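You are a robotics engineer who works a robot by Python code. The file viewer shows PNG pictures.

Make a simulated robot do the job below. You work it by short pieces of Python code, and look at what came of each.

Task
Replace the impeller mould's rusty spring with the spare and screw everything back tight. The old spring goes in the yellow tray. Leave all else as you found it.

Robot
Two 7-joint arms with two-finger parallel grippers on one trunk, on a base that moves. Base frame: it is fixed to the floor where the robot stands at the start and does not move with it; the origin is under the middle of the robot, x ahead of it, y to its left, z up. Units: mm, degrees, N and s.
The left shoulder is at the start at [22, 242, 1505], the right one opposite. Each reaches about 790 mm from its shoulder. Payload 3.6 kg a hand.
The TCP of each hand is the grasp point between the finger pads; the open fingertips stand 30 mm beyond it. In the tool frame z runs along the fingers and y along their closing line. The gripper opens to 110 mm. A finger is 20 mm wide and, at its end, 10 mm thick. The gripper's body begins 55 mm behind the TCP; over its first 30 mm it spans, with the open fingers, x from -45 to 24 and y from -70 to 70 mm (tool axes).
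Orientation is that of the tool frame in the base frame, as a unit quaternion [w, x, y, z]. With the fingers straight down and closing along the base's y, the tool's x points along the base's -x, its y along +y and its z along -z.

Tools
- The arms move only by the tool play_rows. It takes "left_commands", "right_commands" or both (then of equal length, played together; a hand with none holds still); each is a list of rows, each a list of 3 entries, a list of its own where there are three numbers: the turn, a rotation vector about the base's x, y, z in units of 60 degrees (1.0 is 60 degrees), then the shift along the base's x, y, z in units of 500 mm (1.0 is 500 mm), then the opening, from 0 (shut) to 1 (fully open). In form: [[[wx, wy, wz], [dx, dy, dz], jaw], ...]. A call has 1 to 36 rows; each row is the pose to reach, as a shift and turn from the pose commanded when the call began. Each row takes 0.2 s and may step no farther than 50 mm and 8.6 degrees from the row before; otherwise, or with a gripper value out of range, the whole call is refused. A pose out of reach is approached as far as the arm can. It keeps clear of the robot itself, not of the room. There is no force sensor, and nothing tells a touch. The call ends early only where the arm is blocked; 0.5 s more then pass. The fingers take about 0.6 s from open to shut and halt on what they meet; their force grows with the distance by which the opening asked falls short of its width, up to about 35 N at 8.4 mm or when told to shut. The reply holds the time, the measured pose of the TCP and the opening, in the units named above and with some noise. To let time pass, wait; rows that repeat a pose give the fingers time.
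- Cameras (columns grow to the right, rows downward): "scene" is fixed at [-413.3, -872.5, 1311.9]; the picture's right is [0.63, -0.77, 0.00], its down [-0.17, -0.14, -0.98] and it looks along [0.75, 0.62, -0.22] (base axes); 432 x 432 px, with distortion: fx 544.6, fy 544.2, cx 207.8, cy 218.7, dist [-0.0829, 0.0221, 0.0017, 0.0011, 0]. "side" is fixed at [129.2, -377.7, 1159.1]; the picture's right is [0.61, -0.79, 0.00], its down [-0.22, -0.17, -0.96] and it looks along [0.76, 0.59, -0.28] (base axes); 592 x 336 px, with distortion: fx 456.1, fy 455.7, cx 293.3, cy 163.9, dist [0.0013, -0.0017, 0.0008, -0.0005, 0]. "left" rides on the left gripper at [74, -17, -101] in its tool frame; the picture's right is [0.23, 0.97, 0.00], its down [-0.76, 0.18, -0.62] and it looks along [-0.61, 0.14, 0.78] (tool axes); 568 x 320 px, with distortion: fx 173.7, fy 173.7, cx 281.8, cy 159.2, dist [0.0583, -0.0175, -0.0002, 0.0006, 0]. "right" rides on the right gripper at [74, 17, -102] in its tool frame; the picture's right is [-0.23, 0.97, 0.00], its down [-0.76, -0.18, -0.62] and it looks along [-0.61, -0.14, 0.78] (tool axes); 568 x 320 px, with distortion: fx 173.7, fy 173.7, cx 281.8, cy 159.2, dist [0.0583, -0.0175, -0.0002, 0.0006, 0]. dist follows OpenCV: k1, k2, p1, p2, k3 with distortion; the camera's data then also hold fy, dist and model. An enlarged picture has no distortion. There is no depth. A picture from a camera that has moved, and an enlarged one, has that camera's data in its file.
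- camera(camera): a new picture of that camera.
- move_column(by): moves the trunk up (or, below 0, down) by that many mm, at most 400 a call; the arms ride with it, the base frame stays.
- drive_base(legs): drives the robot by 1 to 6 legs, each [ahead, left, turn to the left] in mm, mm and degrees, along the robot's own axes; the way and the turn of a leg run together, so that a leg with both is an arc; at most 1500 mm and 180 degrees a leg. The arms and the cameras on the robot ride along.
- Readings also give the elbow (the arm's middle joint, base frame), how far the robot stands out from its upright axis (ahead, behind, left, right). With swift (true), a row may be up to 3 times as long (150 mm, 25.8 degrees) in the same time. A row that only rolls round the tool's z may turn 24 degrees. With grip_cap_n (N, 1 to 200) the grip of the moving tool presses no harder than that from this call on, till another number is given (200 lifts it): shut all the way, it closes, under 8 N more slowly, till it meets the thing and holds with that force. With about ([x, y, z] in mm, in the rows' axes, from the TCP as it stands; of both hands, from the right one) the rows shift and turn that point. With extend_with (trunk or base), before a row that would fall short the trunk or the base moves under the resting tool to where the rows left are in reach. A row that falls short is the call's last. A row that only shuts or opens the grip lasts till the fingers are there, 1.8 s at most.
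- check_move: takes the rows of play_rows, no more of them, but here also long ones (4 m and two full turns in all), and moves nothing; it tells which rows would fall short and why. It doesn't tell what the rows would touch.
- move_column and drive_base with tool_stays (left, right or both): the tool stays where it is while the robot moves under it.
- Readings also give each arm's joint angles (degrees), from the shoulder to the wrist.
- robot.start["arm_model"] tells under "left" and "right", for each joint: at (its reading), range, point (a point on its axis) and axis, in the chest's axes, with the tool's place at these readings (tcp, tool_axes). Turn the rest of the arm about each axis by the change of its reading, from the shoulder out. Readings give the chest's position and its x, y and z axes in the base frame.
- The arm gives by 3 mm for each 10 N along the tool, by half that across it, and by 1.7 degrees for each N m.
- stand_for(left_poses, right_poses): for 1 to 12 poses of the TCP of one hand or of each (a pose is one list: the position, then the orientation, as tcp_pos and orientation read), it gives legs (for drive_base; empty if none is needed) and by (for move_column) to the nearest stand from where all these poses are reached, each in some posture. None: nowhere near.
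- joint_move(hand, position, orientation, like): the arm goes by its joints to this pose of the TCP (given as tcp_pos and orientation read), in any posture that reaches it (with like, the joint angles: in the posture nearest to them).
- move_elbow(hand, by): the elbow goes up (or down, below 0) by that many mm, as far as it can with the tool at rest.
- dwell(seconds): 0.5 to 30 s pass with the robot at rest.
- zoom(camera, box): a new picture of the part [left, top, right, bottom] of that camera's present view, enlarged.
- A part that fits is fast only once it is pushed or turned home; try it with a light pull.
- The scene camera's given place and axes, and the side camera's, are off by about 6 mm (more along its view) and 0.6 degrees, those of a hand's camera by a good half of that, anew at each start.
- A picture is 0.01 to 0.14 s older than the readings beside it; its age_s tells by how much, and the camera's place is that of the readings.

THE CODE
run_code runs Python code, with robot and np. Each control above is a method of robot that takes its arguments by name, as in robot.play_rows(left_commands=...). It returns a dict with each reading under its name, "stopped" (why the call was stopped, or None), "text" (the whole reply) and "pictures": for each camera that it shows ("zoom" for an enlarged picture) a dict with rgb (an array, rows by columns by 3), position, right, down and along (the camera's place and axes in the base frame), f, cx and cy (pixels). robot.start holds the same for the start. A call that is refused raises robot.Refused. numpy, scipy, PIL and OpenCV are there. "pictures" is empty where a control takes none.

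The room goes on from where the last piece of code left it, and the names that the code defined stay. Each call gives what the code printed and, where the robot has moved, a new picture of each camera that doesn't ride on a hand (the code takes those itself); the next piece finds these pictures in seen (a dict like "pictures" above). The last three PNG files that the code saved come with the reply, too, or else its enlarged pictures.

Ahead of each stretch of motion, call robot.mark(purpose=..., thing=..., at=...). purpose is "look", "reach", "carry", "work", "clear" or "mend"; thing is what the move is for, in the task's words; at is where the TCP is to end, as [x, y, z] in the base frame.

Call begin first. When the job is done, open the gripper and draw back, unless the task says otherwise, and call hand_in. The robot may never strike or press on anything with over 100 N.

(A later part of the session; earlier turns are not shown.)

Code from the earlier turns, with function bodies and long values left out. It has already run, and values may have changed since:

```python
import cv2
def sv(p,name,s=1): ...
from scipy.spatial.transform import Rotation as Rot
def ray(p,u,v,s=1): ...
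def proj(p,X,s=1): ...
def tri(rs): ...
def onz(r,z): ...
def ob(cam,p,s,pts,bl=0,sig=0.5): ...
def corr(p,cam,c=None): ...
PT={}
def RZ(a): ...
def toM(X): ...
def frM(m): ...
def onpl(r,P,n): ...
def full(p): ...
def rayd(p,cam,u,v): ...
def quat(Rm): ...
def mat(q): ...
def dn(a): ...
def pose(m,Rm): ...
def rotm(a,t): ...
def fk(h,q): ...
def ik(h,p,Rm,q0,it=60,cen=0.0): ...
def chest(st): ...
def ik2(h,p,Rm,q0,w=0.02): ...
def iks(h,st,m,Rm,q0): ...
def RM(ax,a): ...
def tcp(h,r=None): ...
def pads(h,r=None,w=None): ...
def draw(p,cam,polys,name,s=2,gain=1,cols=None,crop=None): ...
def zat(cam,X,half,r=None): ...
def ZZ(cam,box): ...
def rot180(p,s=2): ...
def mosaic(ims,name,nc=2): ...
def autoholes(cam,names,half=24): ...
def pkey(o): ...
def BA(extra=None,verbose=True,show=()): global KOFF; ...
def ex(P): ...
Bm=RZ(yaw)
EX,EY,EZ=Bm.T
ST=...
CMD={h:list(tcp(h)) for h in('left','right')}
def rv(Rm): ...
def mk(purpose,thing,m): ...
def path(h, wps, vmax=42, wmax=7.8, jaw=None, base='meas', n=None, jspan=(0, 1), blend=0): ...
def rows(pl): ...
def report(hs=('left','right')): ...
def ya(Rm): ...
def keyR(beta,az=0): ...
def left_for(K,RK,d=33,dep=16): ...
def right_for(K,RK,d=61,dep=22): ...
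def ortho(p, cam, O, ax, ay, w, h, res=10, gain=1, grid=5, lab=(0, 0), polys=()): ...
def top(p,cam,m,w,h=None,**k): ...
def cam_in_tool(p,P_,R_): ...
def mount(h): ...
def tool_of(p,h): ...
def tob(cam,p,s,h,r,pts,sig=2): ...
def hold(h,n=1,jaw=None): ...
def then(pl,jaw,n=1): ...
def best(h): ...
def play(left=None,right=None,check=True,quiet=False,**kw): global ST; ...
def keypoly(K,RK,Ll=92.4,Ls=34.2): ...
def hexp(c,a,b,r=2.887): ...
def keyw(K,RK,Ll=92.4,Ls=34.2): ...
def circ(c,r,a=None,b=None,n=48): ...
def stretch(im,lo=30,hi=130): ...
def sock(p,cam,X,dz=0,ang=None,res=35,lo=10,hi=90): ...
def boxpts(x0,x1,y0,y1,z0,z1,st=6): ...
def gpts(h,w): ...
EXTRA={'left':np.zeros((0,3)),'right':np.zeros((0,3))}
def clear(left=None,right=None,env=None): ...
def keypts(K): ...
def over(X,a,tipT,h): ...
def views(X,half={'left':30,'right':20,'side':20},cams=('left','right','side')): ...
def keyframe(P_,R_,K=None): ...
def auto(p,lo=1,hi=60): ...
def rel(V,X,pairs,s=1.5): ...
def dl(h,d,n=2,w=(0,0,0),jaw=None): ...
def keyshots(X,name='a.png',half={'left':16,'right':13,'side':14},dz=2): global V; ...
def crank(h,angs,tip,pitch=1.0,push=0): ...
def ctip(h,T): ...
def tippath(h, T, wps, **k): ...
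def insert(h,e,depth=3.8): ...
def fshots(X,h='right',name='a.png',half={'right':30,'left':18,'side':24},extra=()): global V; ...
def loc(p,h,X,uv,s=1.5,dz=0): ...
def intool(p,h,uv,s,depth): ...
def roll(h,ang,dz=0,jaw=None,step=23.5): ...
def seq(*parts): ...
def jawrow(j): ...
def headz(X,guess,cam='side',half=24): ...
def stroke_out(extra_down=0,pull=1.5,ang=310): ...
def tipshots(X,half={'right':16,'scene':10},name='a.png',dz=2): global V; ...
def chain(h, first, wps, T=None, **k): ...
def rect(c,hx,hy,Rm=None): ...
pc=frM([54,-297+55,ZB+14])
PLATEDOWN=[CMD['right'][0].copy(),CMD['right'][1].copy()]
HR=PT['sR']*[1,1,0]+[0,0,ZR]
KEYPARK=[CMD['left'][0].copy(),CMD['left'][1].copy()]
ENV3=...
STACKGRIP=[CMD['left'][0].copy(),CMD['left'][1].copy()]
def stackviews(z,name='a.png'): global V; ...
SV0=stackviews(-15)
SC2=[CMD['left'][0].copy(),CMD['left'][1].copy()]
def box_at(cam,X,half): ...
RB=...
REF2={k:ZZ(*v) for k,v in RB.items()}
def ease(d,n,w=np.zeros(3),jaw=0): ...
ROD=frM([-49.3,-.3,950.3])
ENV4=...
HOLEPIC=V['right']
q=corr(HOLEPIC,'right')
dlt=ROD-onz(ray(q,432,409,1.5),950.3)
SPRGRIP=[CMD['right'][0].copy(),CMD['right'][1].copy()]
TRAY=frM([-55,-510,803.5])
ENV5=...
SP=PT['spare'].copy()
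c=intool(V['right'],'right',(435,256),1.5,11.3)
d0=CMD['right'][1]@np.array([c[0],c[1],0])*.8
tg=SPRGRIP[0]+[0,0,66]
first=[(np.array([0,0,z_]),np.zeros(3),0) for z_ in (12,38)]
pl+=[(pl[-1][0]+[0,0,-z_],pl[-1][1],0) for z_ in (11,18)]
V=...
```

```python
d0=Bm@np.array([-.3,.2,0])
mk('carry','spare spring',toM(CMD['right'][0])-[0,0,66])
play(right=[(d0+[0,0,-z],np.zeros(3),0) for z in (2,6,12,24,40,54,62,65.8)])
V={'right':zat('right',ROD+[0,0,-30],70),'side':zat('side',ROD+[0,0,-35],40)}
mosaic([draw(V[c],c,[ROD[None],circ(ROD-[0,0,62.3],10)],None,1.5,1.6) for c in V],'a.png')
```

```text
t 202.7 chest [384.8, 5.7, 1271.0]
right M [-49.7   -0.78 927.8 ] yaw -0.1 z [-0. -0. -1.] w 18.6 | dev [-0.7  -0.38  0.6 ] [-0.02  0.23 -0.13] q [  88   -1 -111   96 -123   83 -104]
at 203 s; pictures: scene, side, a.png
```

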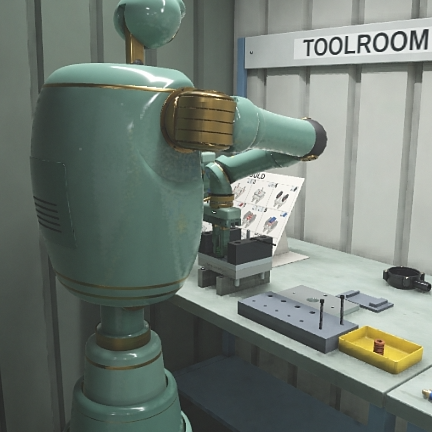

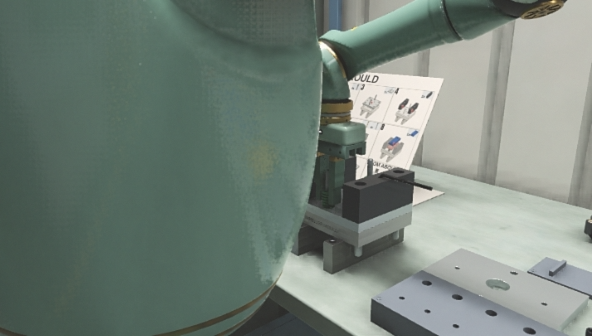

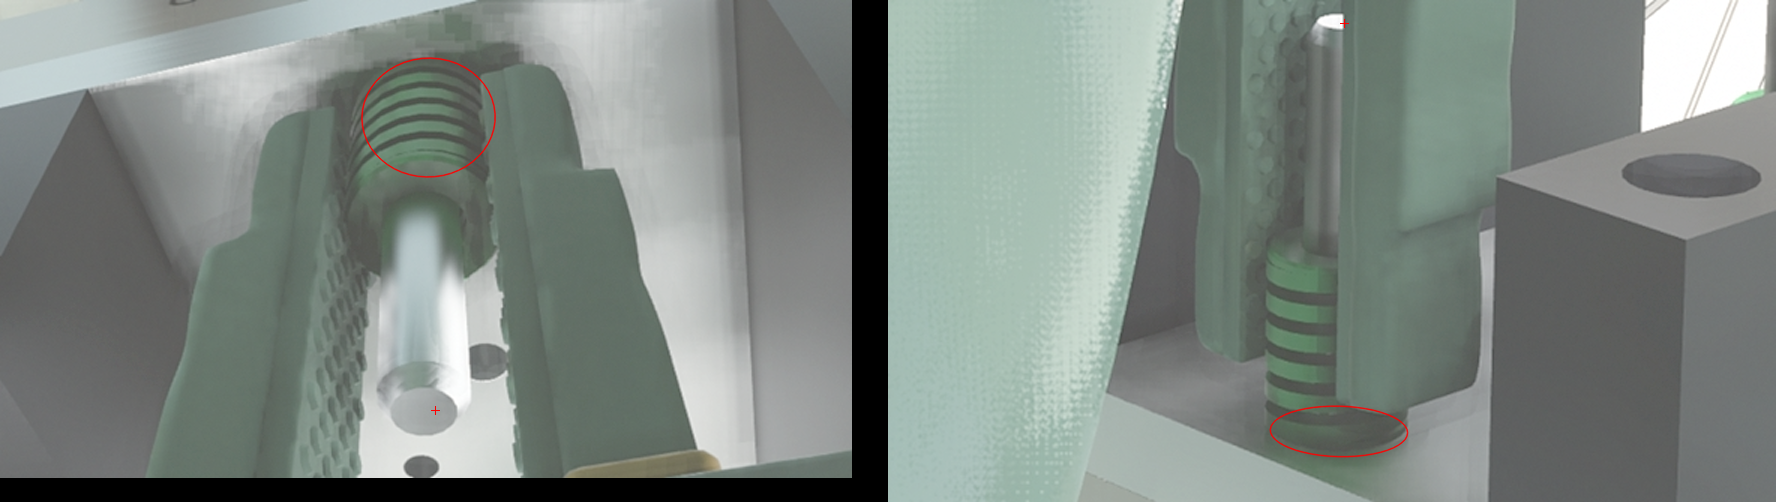

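```python
EXTRA['right']=np.zeros((0,3))
RW2=(frM([-20,-170,1042]),RM('x',25)@dn(0))
first=jawrow(34)+[(np.array([0,0,z]),np.zeros(3),34) for z in (12,38,64)]
rr=chain('right',first,[(frM([-48,-25,1012]),RM('x',2)@dn(0)),RW2],blend=.8)
clear(None,rr,ENV5)
mk('clear','spare spring',toM(RW2[0]))
play(right=rr)
HOLEV={k:zat('right',frM([x,y,888]),16) for k,(x,y) in dict(f=(-23.3,16.6),b=(24.8,16.6),c=(.8,-.3)).items()}
side_=ease(-EY*165,9); dwn=ease([0,0,-60],6)
ll=[(side_[min(i,8)][0]+(dwn[i-8][0] if i>=8 else 0),np.zeros(3),0) for i in range(14)]
clear(ll,None,ENV4)
mk('carry','ejector plates',toM(SC2[0]))
play(left=ll); print(Bm.T@(CMD['left'][0]-SC2[0]))
NOW={k:ZZ(*v) for k,v in RB.items() if v[0]!='right'}
def blend2(a,b):
    g=lambda p:(255*(p['rgb'].mean(2)/255)**.6).astype(np.uint8)
    return cv2.resize(np.stack([g(a),g(b),g(b)],2),None,fx=1.5,fy=1.5,interpolation=cv2.INTER_CUBIC)
mosaic([blend2(REF2[k],NOW[k]) for k in('s1','s2','l2','l3')],'a.png')
def pinviews(name='b.png'):
    global PV
    PV={k:zat('right',frM([x,y,888]),16) for k,(x,y) in dict(f=(-23.3,16.6),b=(24.8,16.6),c=(.8,-.3)).items()}
    mosaic([draw(PV[k],'right',[],None,1.5,1.6) for k in PV]+[draw(zat('right',frM([0,0,910]),60),'right',[],None,1.5,1.6)],name)
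pinviews()
```

```text
hands [59, 59, 53, 39, 55, 94, 134, 175, 217, 236]
room [9, 12, 12, 15, 23, 41, 45, 47, 52, 58]
t 205.4 chest [385.3, 7.3, 1268.4]
right M [ -20.75 -169.22 1040.1 ] yaw 0.1 z [ 0.    0.43 -0.91] w 33.8 | dev [-0.75  0.78 -1.9 ] [ 0.22 -0.21  0.11] q [  92   50  -98  126 -109   68 -125]
hands [231, 217, 195, 168, 139, 112, 90, 76, 71, 71, 71, 71, 72, 73]
room [58, 50, 30, 17, 17, 17, 17, 17, 15, 15, 15, 15, 15, 11]
t 208.5 chest [384.8, 5.2, 1269.7]
left M [ -0.44  -0.4  993.6 ] yaw -0.1 z [-0.  0. -1.] w 55.9 | dev [ 0.81 -0.22 -2.4 ] [ 0.11  0.01 -0.13] q [  92   23 -102  110  111  -94  116]
[0. 0. 0.]
at 209 s; pictures: scene, side, a.png, b.png
```

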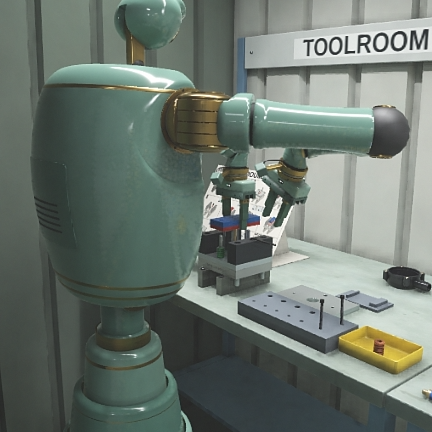

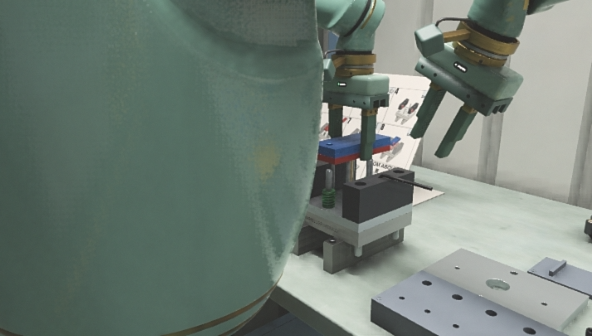

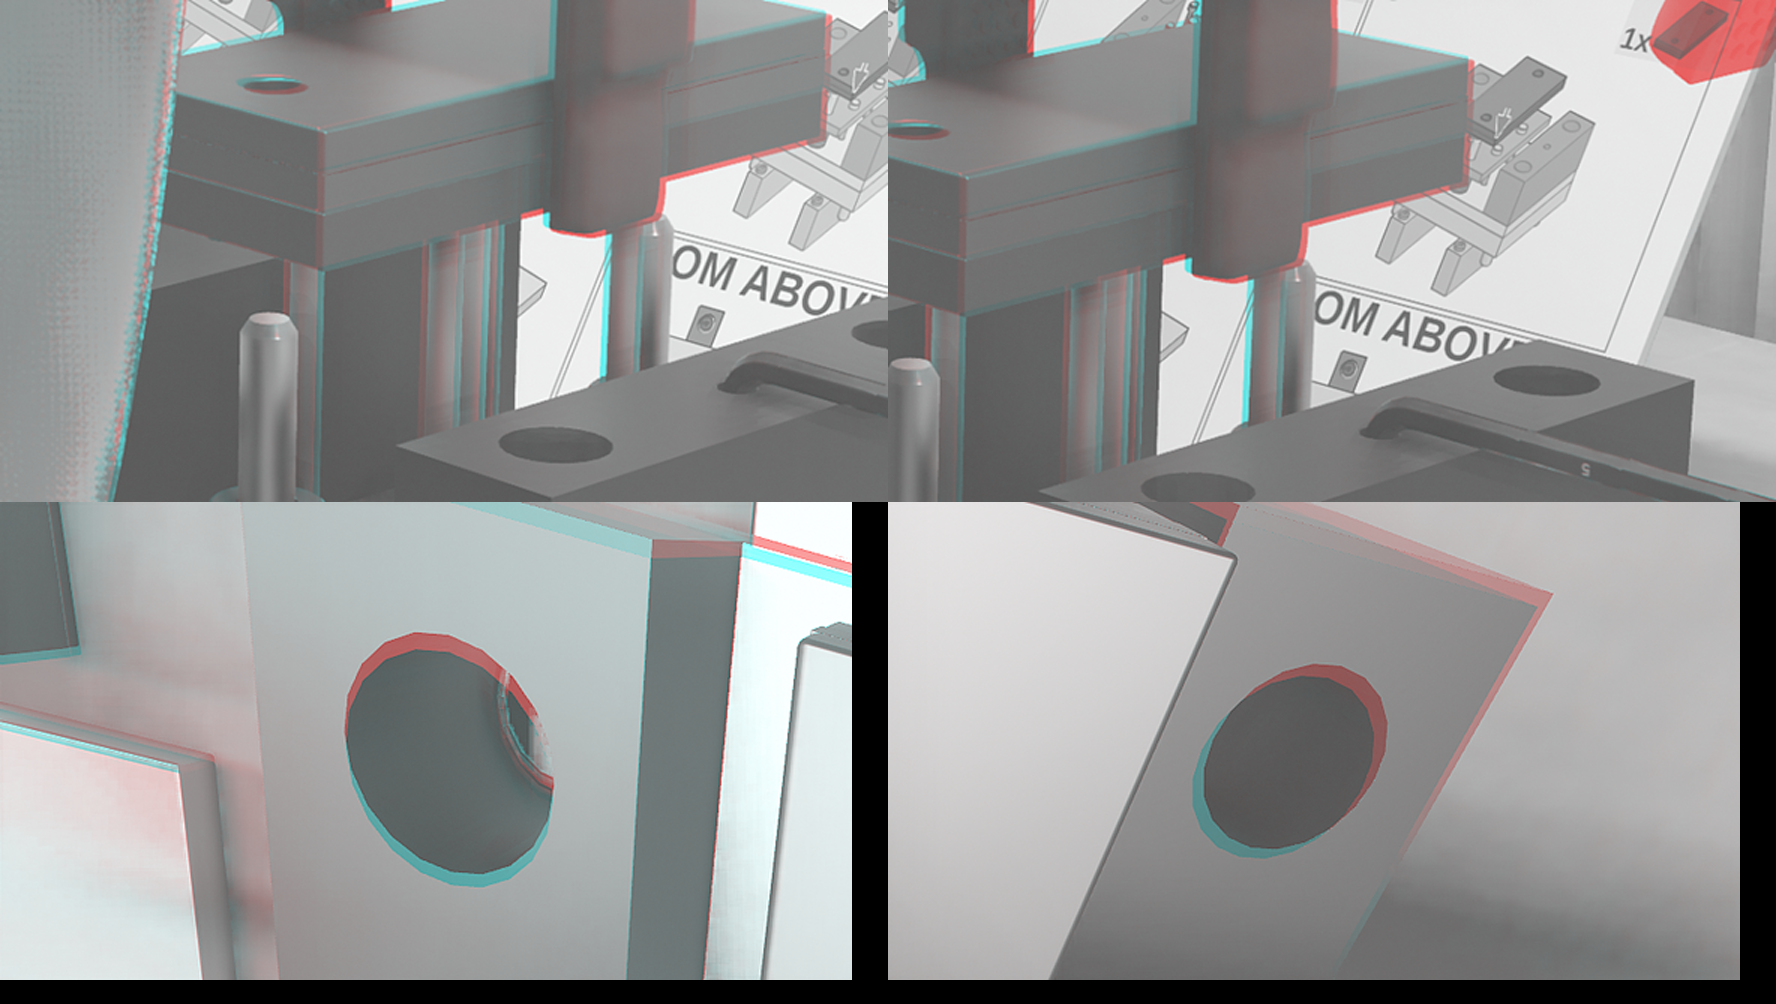

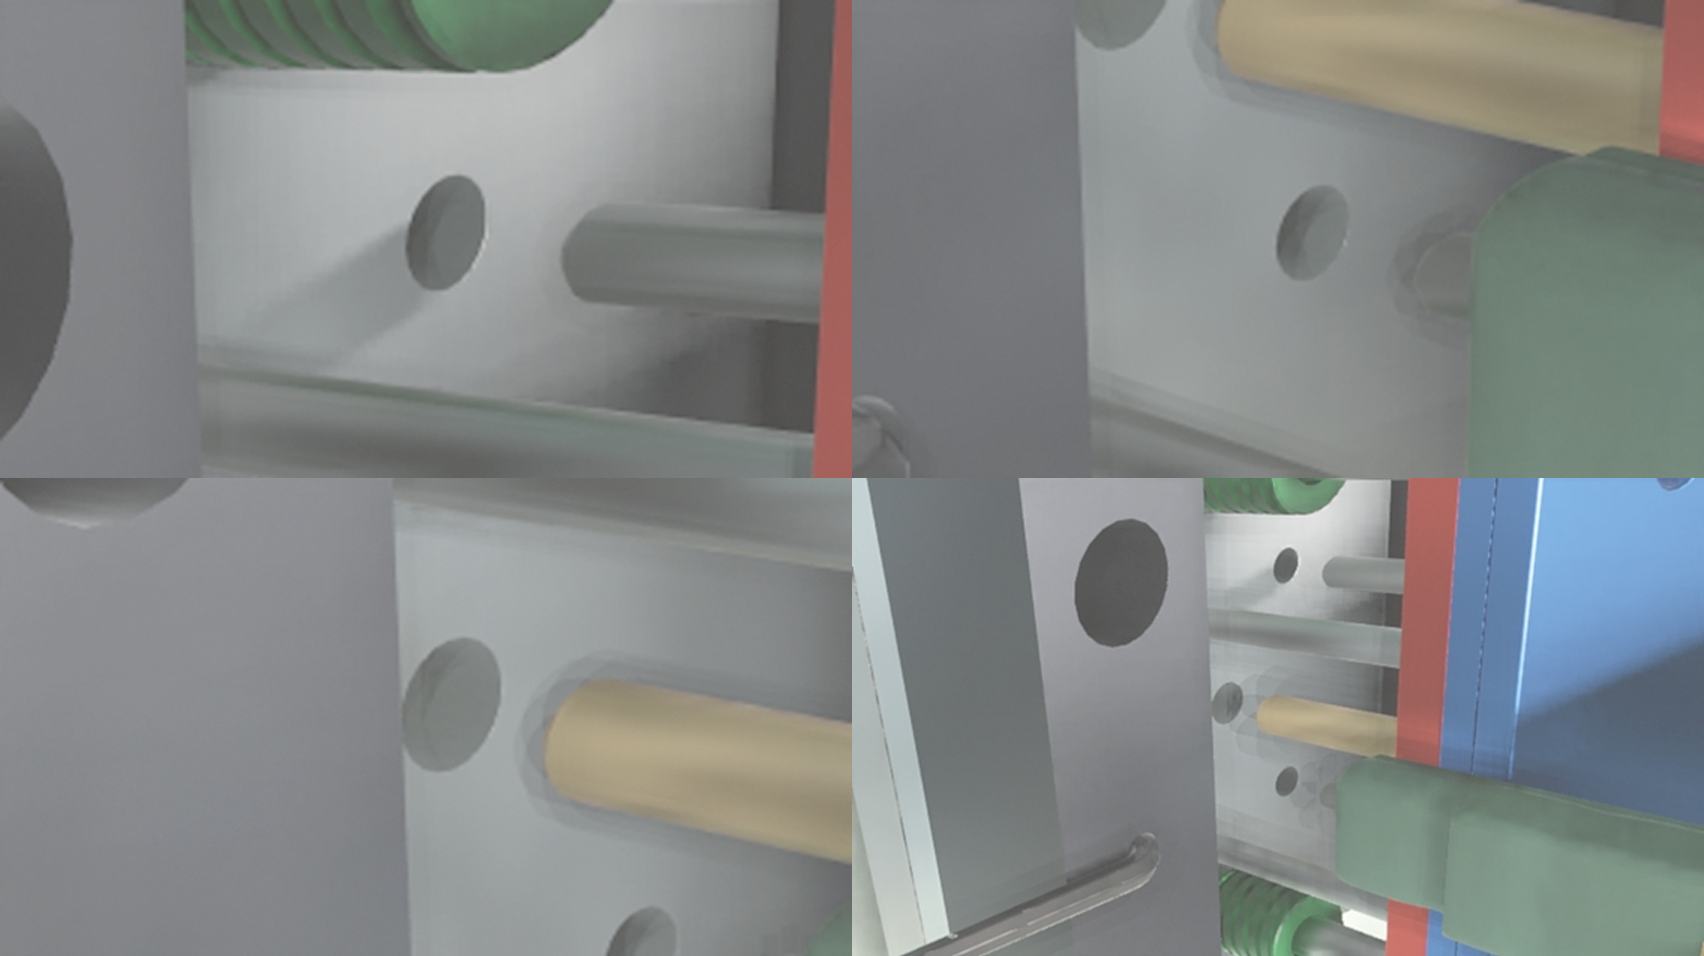

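```python
HOLE=dict(f=frM([-23.3,16.6,888]),b=frM([24.8,16.6,888]),c=frM([.75,-.35,888]),fr=frM([-23.3,-17.4,888]),br=frM([24.8,-17.4,888]))
def shifted(p,cam,X,uv,s=1.5):
    q=dict(p); d=(np.array(uv)-proj(corr(p,cam),X,s)[0])/s; q['cx']=p['cx']+d[0]; q['cy']=p['cy']+d[1]; return q
def vert(p,cam,X,z0,z1,w=8,res=16,gain=1.6,r=3):
    a=(X-corr(p,cam)['position'])*[1,1,0]; a/=np.linalg.norm(a); ax=np.cross(a,EZ)
    O=X*[1,1,0]+[0,0,(z0+z1)/2]
    im=ortho(p,cam,O,ax,EZ,w,(z1-z0)/2,res=res,gain=gain,grid=0,polys=[np.array([O+ax*s*r+[0,0,-40],O+ax*s*r+[0,0,40]]) for s in(-1,1)])
    return im,Bm.T@ax
ims=[]
for k,uv in dict(f=(446,233),b=(460,233),c=(452,227)).items():
    im,ax=vert(shifted(PV[k],'right',HOLE[k],uv),'right',HOLE[k],882,922,r=4 if k=='c' else 3); ims.append(im); print(k,ax)
zs1=ZZ('side',[322,160,378,200])
ims2=[]
for k in('f','fr','br'):
    im,ax=vert(zs1,'side',HOLE[k],920,960); ims.append(im); print(k,ax)
im,ax=vert(zs1,'side',ROD,920,960,r=4.75); ims.append(im)
mosaic(ims,'a.png',7)
```

```text
f [ 0.95 -0.32  0.  ]
b [ 0.87 -0.49  0.  ]
c [ 0.9  -0.44  0.  ]
f [ 0.7  -0.71  0.  ]
fr [ 0.68 -0.73  0.  ]
br [ 0.65 -0.76  0.  ]
at 209 s; pictures: a.png
```

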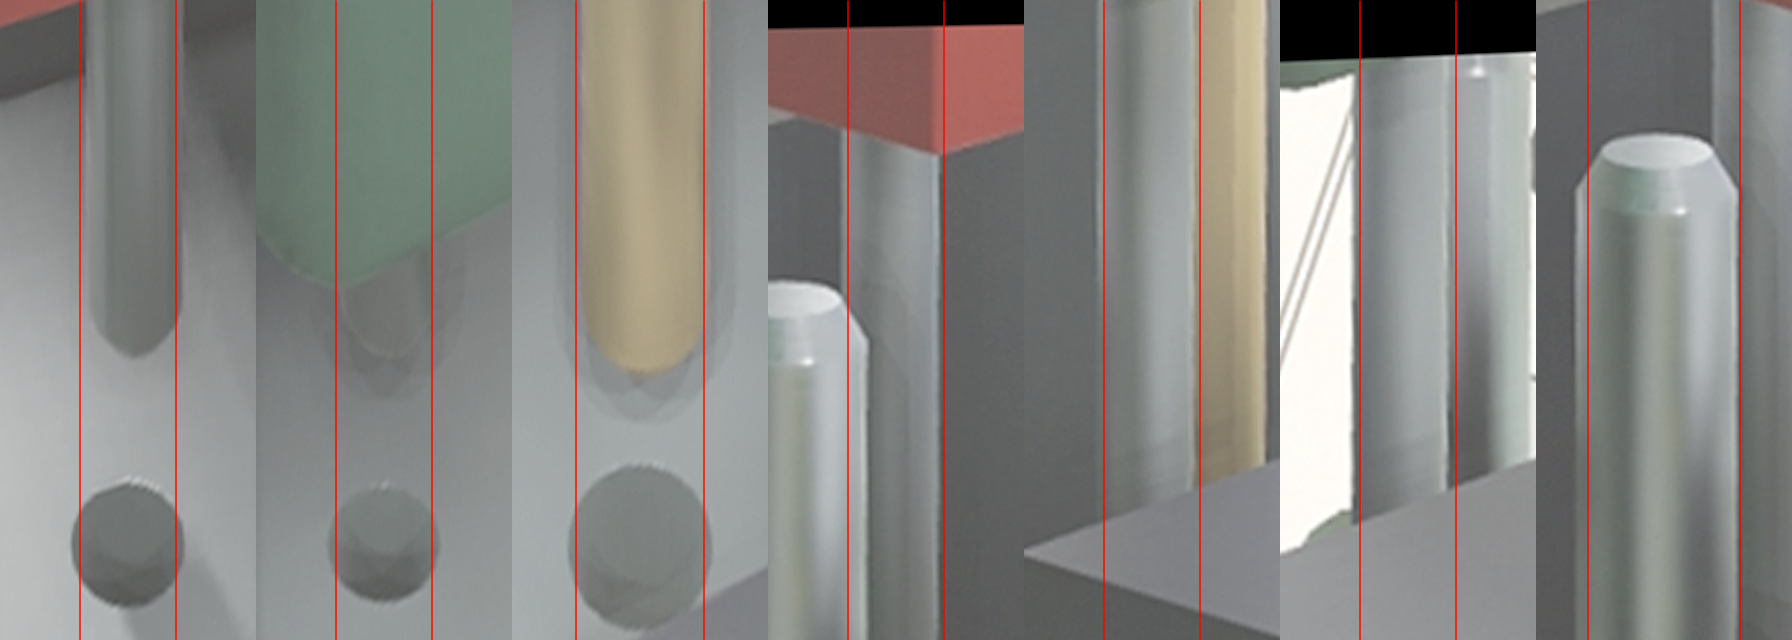

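```python
d0=Bm@np.array([-.4,-.35,0])
mk('carry','ejector plates',toM(CMD['left'][0])-[0,0,21])
play(left=[(d0+[0,0,-z],np.zeros(3),0) for z in (3,8,11.5,13.5,15.5,18,21)])
SV3=stackviews(-10,'a.png'); pinviews()
```

```text
t 210.4 chest [385.3, 5.2, 1269.7]
left M [ -0.79   1.27 972.8 ] yaw -0.0 z [ 0.  0. -1.] w 55.9 | dev [ 0.86  1.79 -2.2 ] [ 0.24 -0.09 -0.02] q [  90   23 -104  109  107  -92  115]
at 210 s; pictures: scene, side, a.png, b.png
```

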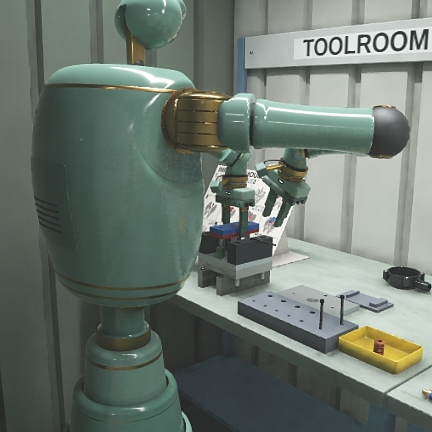

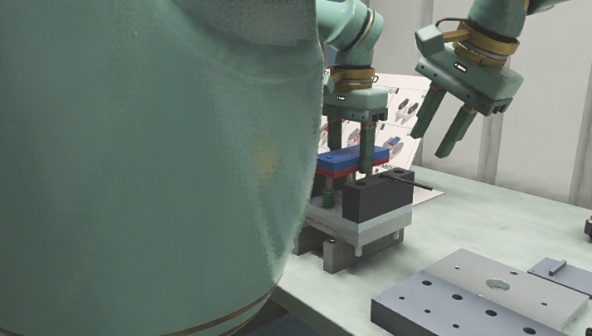

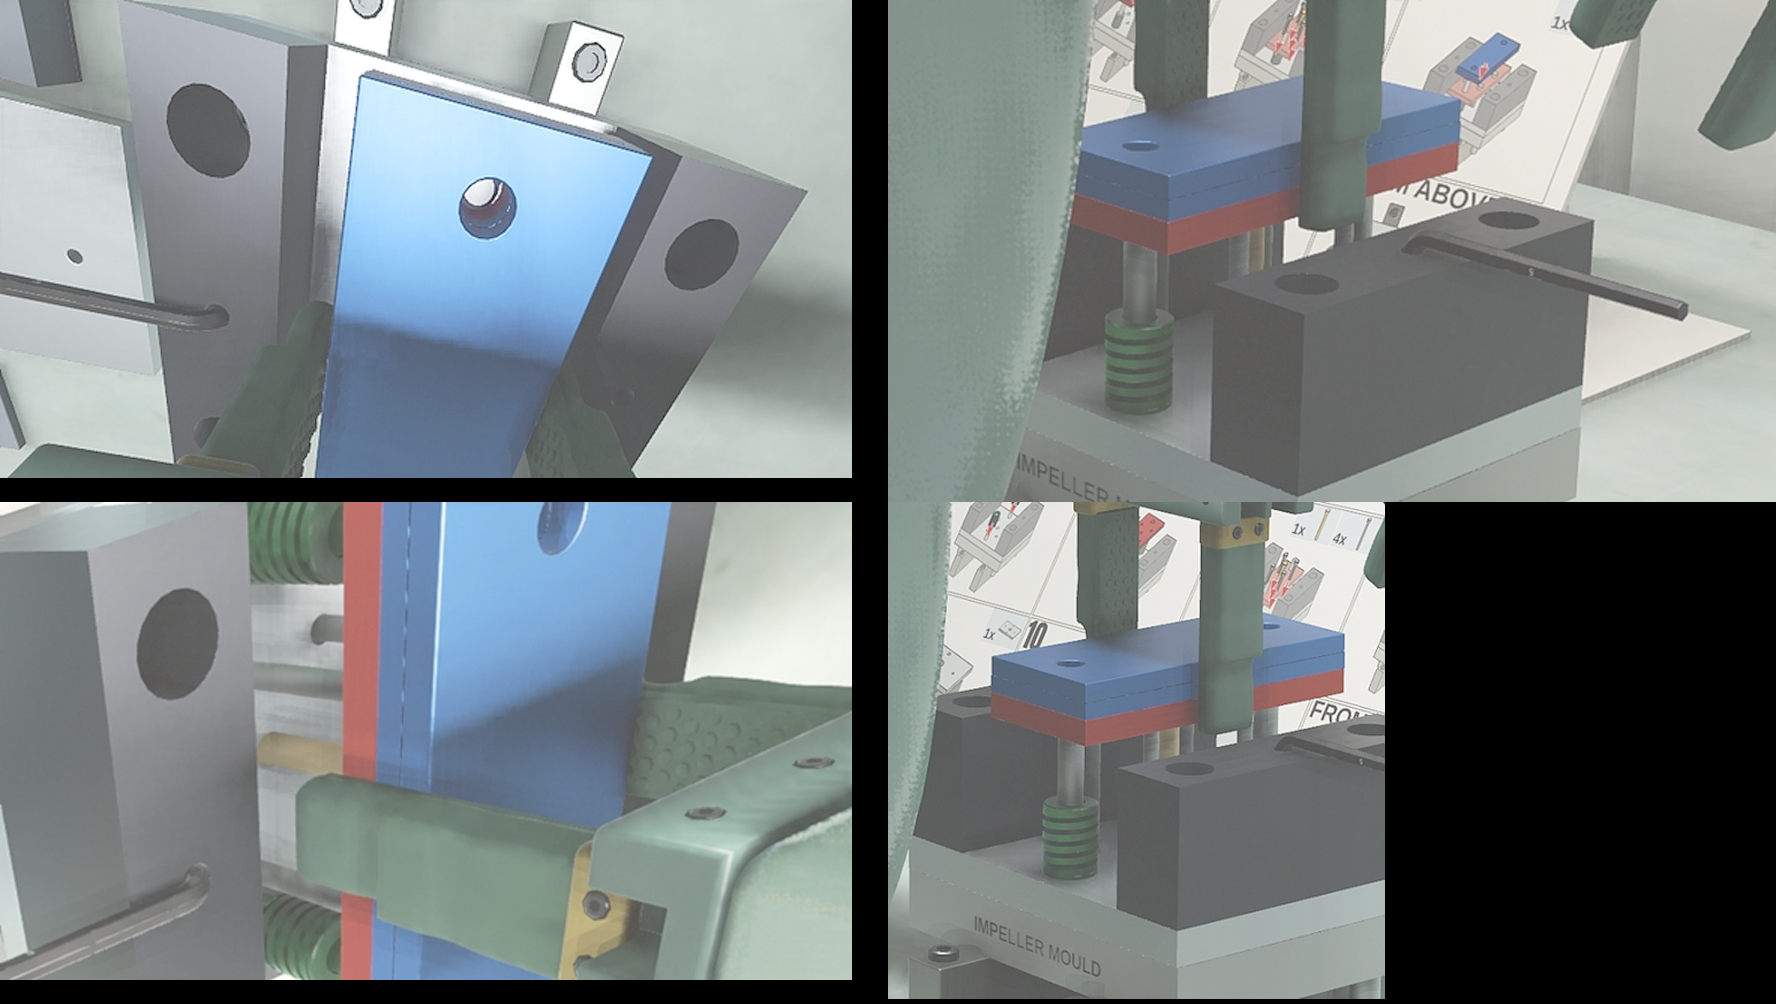

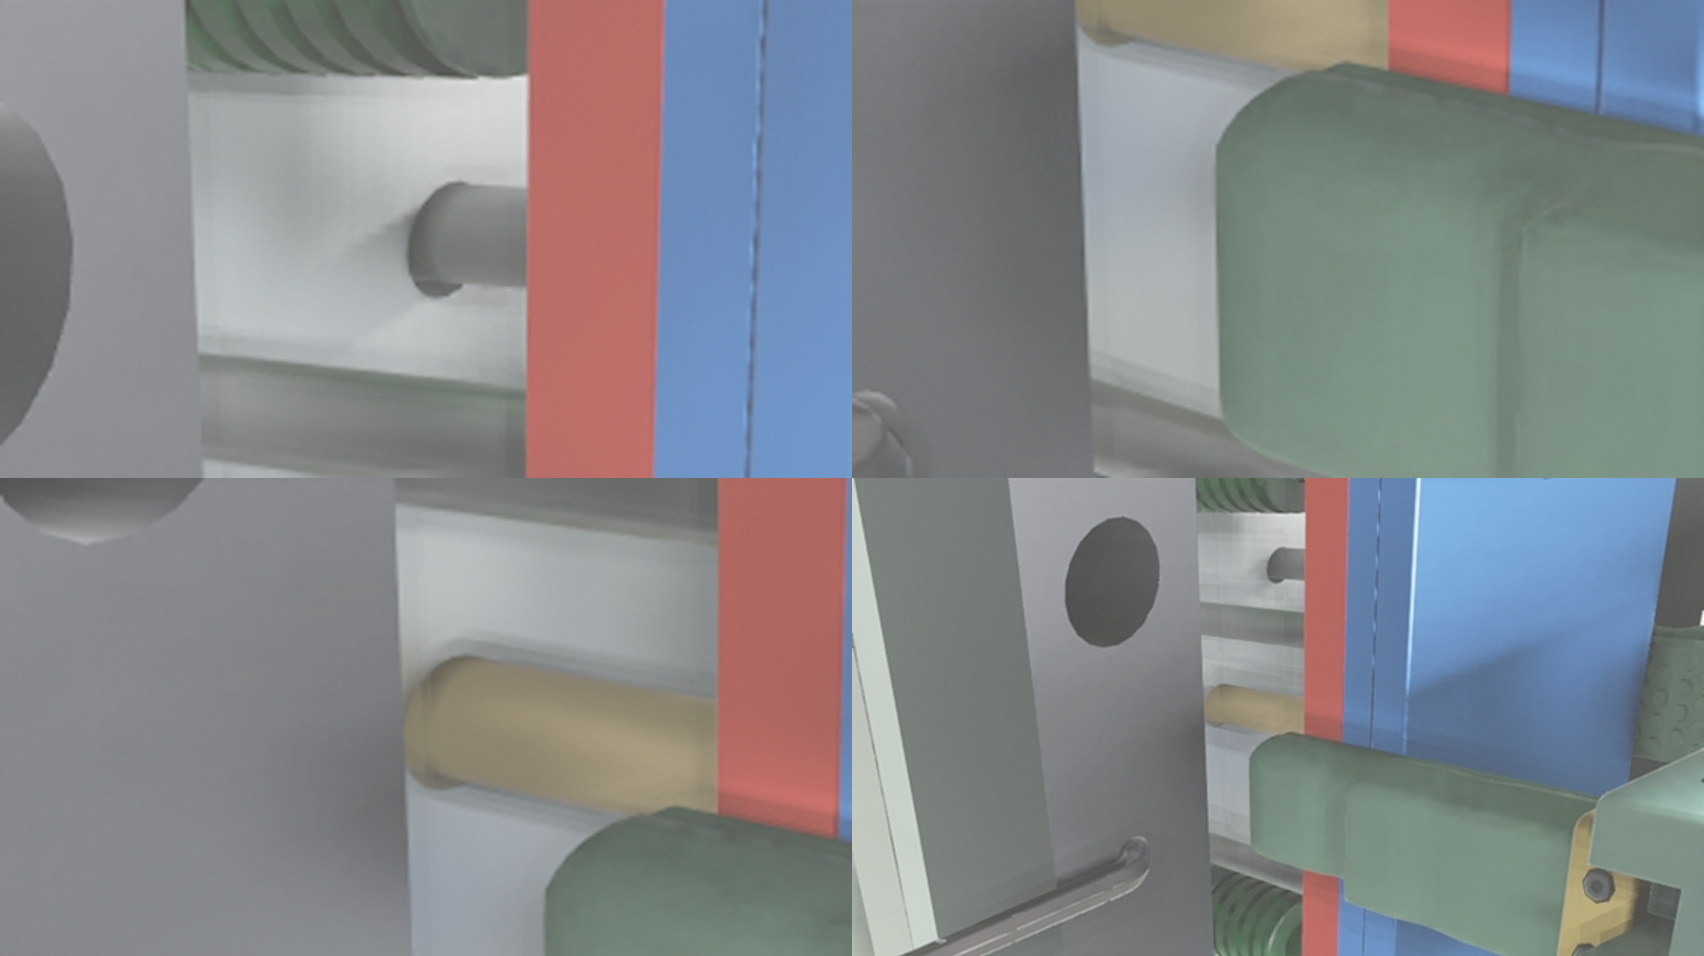

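```python
dz=CMD['left'][0][2]-STACKGRIP[0][2]+.6; print(dz)
d0=Bm@np.array([.3,0,0])
mk('carry','ejector plates',toM(STACKGRIP[0]))
play(left=[(d0+[0,0,-z],np.zeros(3),0) for z in (3,6,9,14,20,26,dz-1.5,dz)])
SV4=stackviews(-15,'a.png')
mosaic([blend2(SV0[k],SV4[k]) for k in('side','left')],'b.png')
```

```text
31.6
t 212.2 chest [385.0, 5.4, 1269.8]
left M [ -1.03  -0.01 942.9 ] yaw -0.1 z [-0.  0. -1.] w 55.9 | dev [ 0.32  0.52 -0.5 ] [ 0.23  0.02 -0.13] q [  86   22 -105  106  103  -90  114]
at 212 s; pictures: scene, side, a.png, b.png
```

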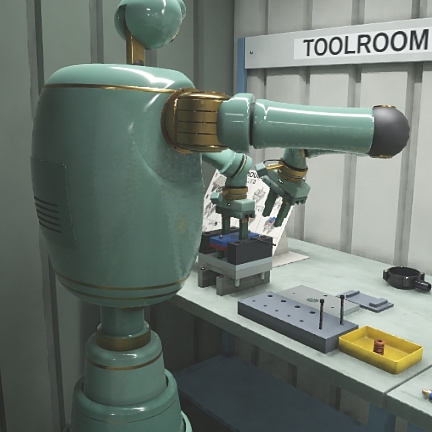

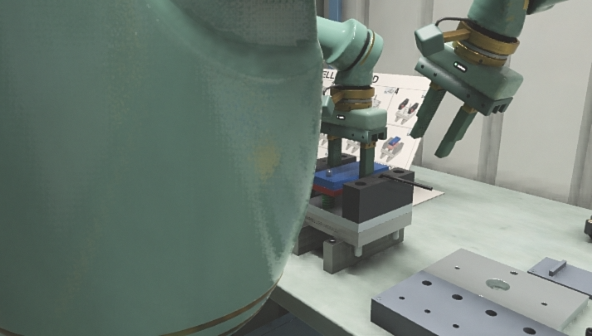

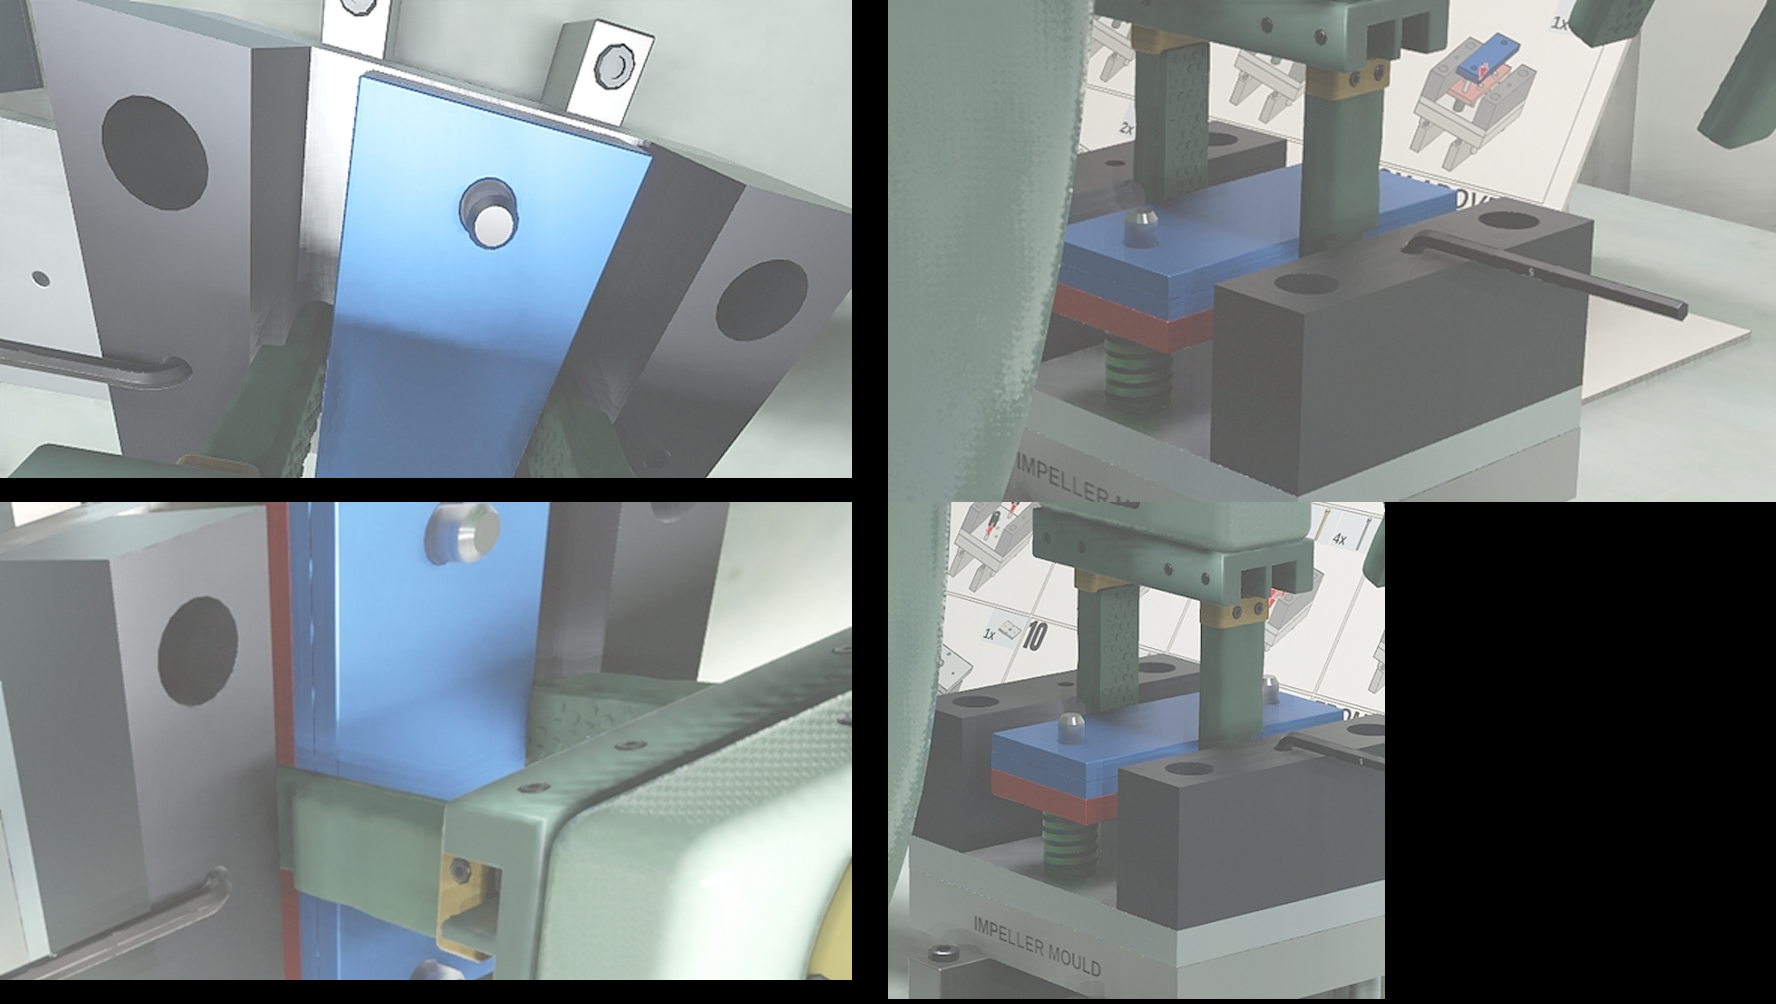

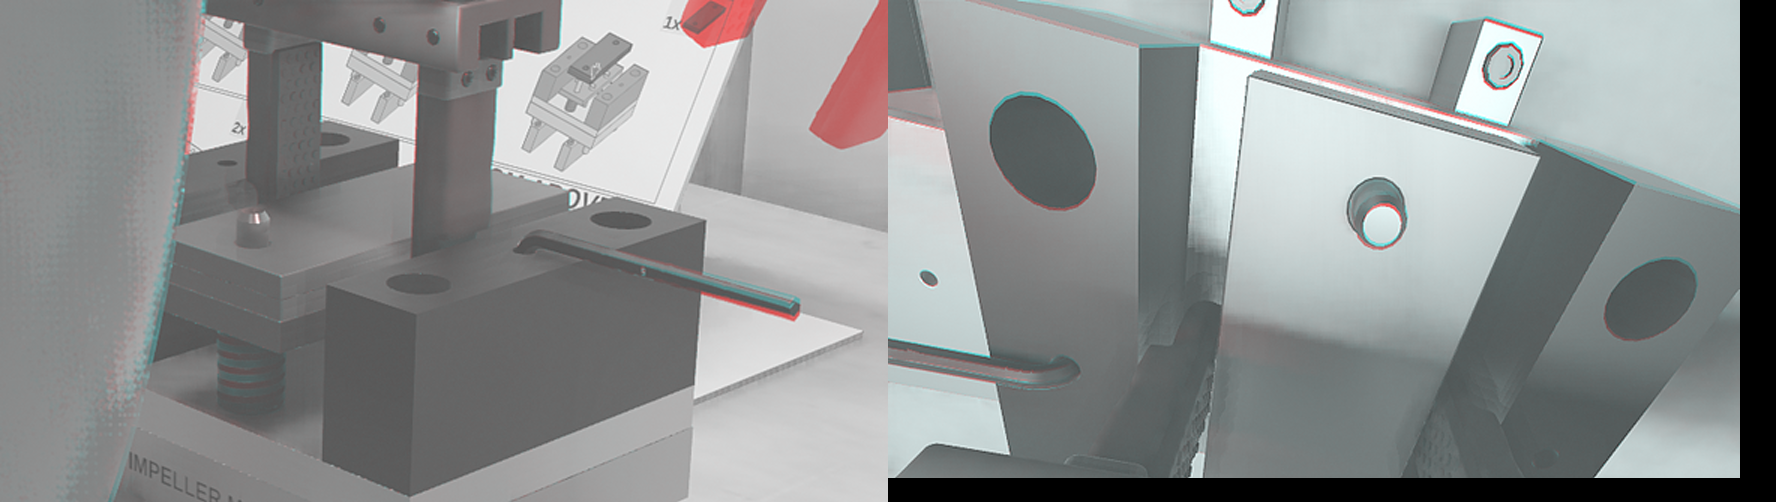

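```python
KE=HR+Bm@[0,-92,1]
V={'side':zat('side',HR+Bm@[0,-45,3],40),'right':zat('right',HR+Bm@[0,-45,3],75)}
def keyframe2(K,az,tilt):
    RK=Bm@RZ(az)@Rot.from_euler('y',tilt,degrees=True).as_matrix()@np.array([[1,0,0],[0,0,1],[0,-1,0.]])
    RK[:,2]=np.cross(RK[:,1],RK[:,0]); return K,RK
Kp,RKp=keyframe2(HR+[0,0,4.2],-90,2.5); print(Bm.T@RKp)
mosaic([draw(V[c],c,keyw(Kp,RKp,Ls=33),None,2,1.7) for c in V],'a.png',1)
```

```text
[[ 0.   -0.   -1.  ]
 [-1.    0.04 -0.  ]
 [-0.04 -1.    0.  ]]
at 212 s; pictures: a.png
```

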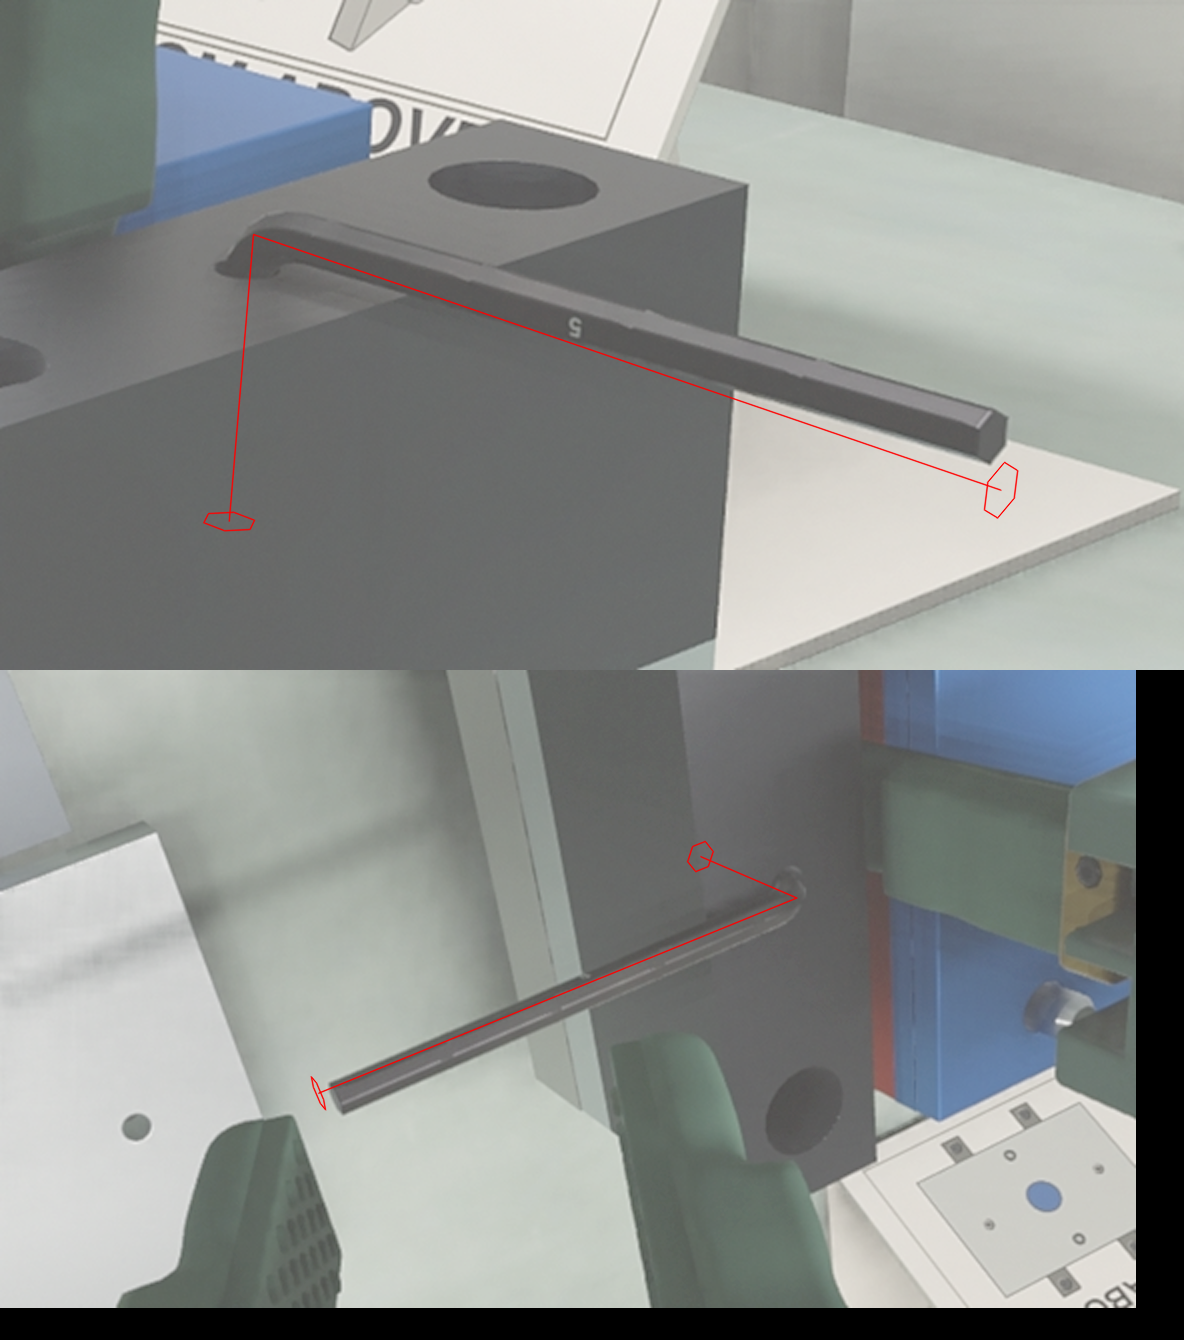

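```python
E,res=tri([ray(corr(V['side'],'side'),992,435,2),ray(corr(V['right'],'right'),336,428,2)]); print(Bm.T@(E-HR),res)
five=onpl(ray(corr(V['side'],'side'),575,328,2),HR-EX*2.3,EX); print(Bm.T@(five-HR))
EXTRA['left']=np.zeros((0,3))
tgl=KEYPARK[0]+Bm@[-.3,0,-.8]
first=jawrow(62.5)+[(np.array([0,0,z]),np.zeros(3),62.5) for z in (10,28,44)]
ll=chain('left',first,[(CMD['left'][0]+[0,0,54]-EY*8,dn(-8)),(tgl+[0,0,34],dn(-90))],blend=.8,jaw=22)
ll+=[(ll[-1][0]+[0,0,-z],ll[-1][1],22) for z in (16,29,34)]
tgr=PLATEDOWN[0]+Bm@[0,0,22]
rr=path('right',[(tgr+[0,0,60],PLATEDOWN[1])],base='cmd',jaw=96,vmax=30)
rr+=[(rr[-1][0]+[0,0,-z],rr[-1][1],96) for z in (28,50,60)]
clear(ll,rr,ENV3+ENV5[6:9])
mk('reach','hex key',toM(tgl))
play(left=ll,right=rr)
V={'left':zat('left',HR+Bm@[0,-20,3],50),'side':zat('side',HR+Bm@[0,-45,3],40),'right':zat('right',pc+Bm@[0,-45,0],115)}
P_,R_=tool_of(V['left'],'left')
mosaic([draw(V['left'],'left',keyw(*keyframe(P_,R_),Ls=33),None,1.5,1.7),draw(V['side'],'side',keyw(*keyframe(P_,R_),Ls=33),None,1.5,1.7),draw(V['right'],'right',[],None,1.5,1.1)],'a.png')
```

```text
[ -0.42 -90.99   5.52] [0.14, 0.14]
[ -2.3  -43.55   4.99]
hands [75, 92, 105, 119, 130, 136, 143, 146, 150, 152, 146, 141, 136, 130, 125, 118, 114, 114, 112, 109]
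room [1, 3, 3, 16, 19, 18, 16, 16, 16, 16, 17, 17, 17, 17, 17, 17, 17, 7, 5, 5]
t 216.6 chest [384.1, 4.9, 1270.5]
left M [  0.84 -95.04 960.  ] yaw -89.7 z [-0.  0. -1.] w 22.0 | dev [-0.4   0.25 -2.17] [0.06 0.25 0.28] q [  78    7  -93   93  106 -104   30]
right M [  54.44 -296.84  852.9 ] yaw 0.1 z [-0.    0.01 -1.  ] w 95.7 | dev [ 0.44  0.16 -0.8 ] [0.24 0.16 0.09] q [  82   41 -114   94 -122   68 -141]
at 217 s; pictures: scene, side, a.png
```

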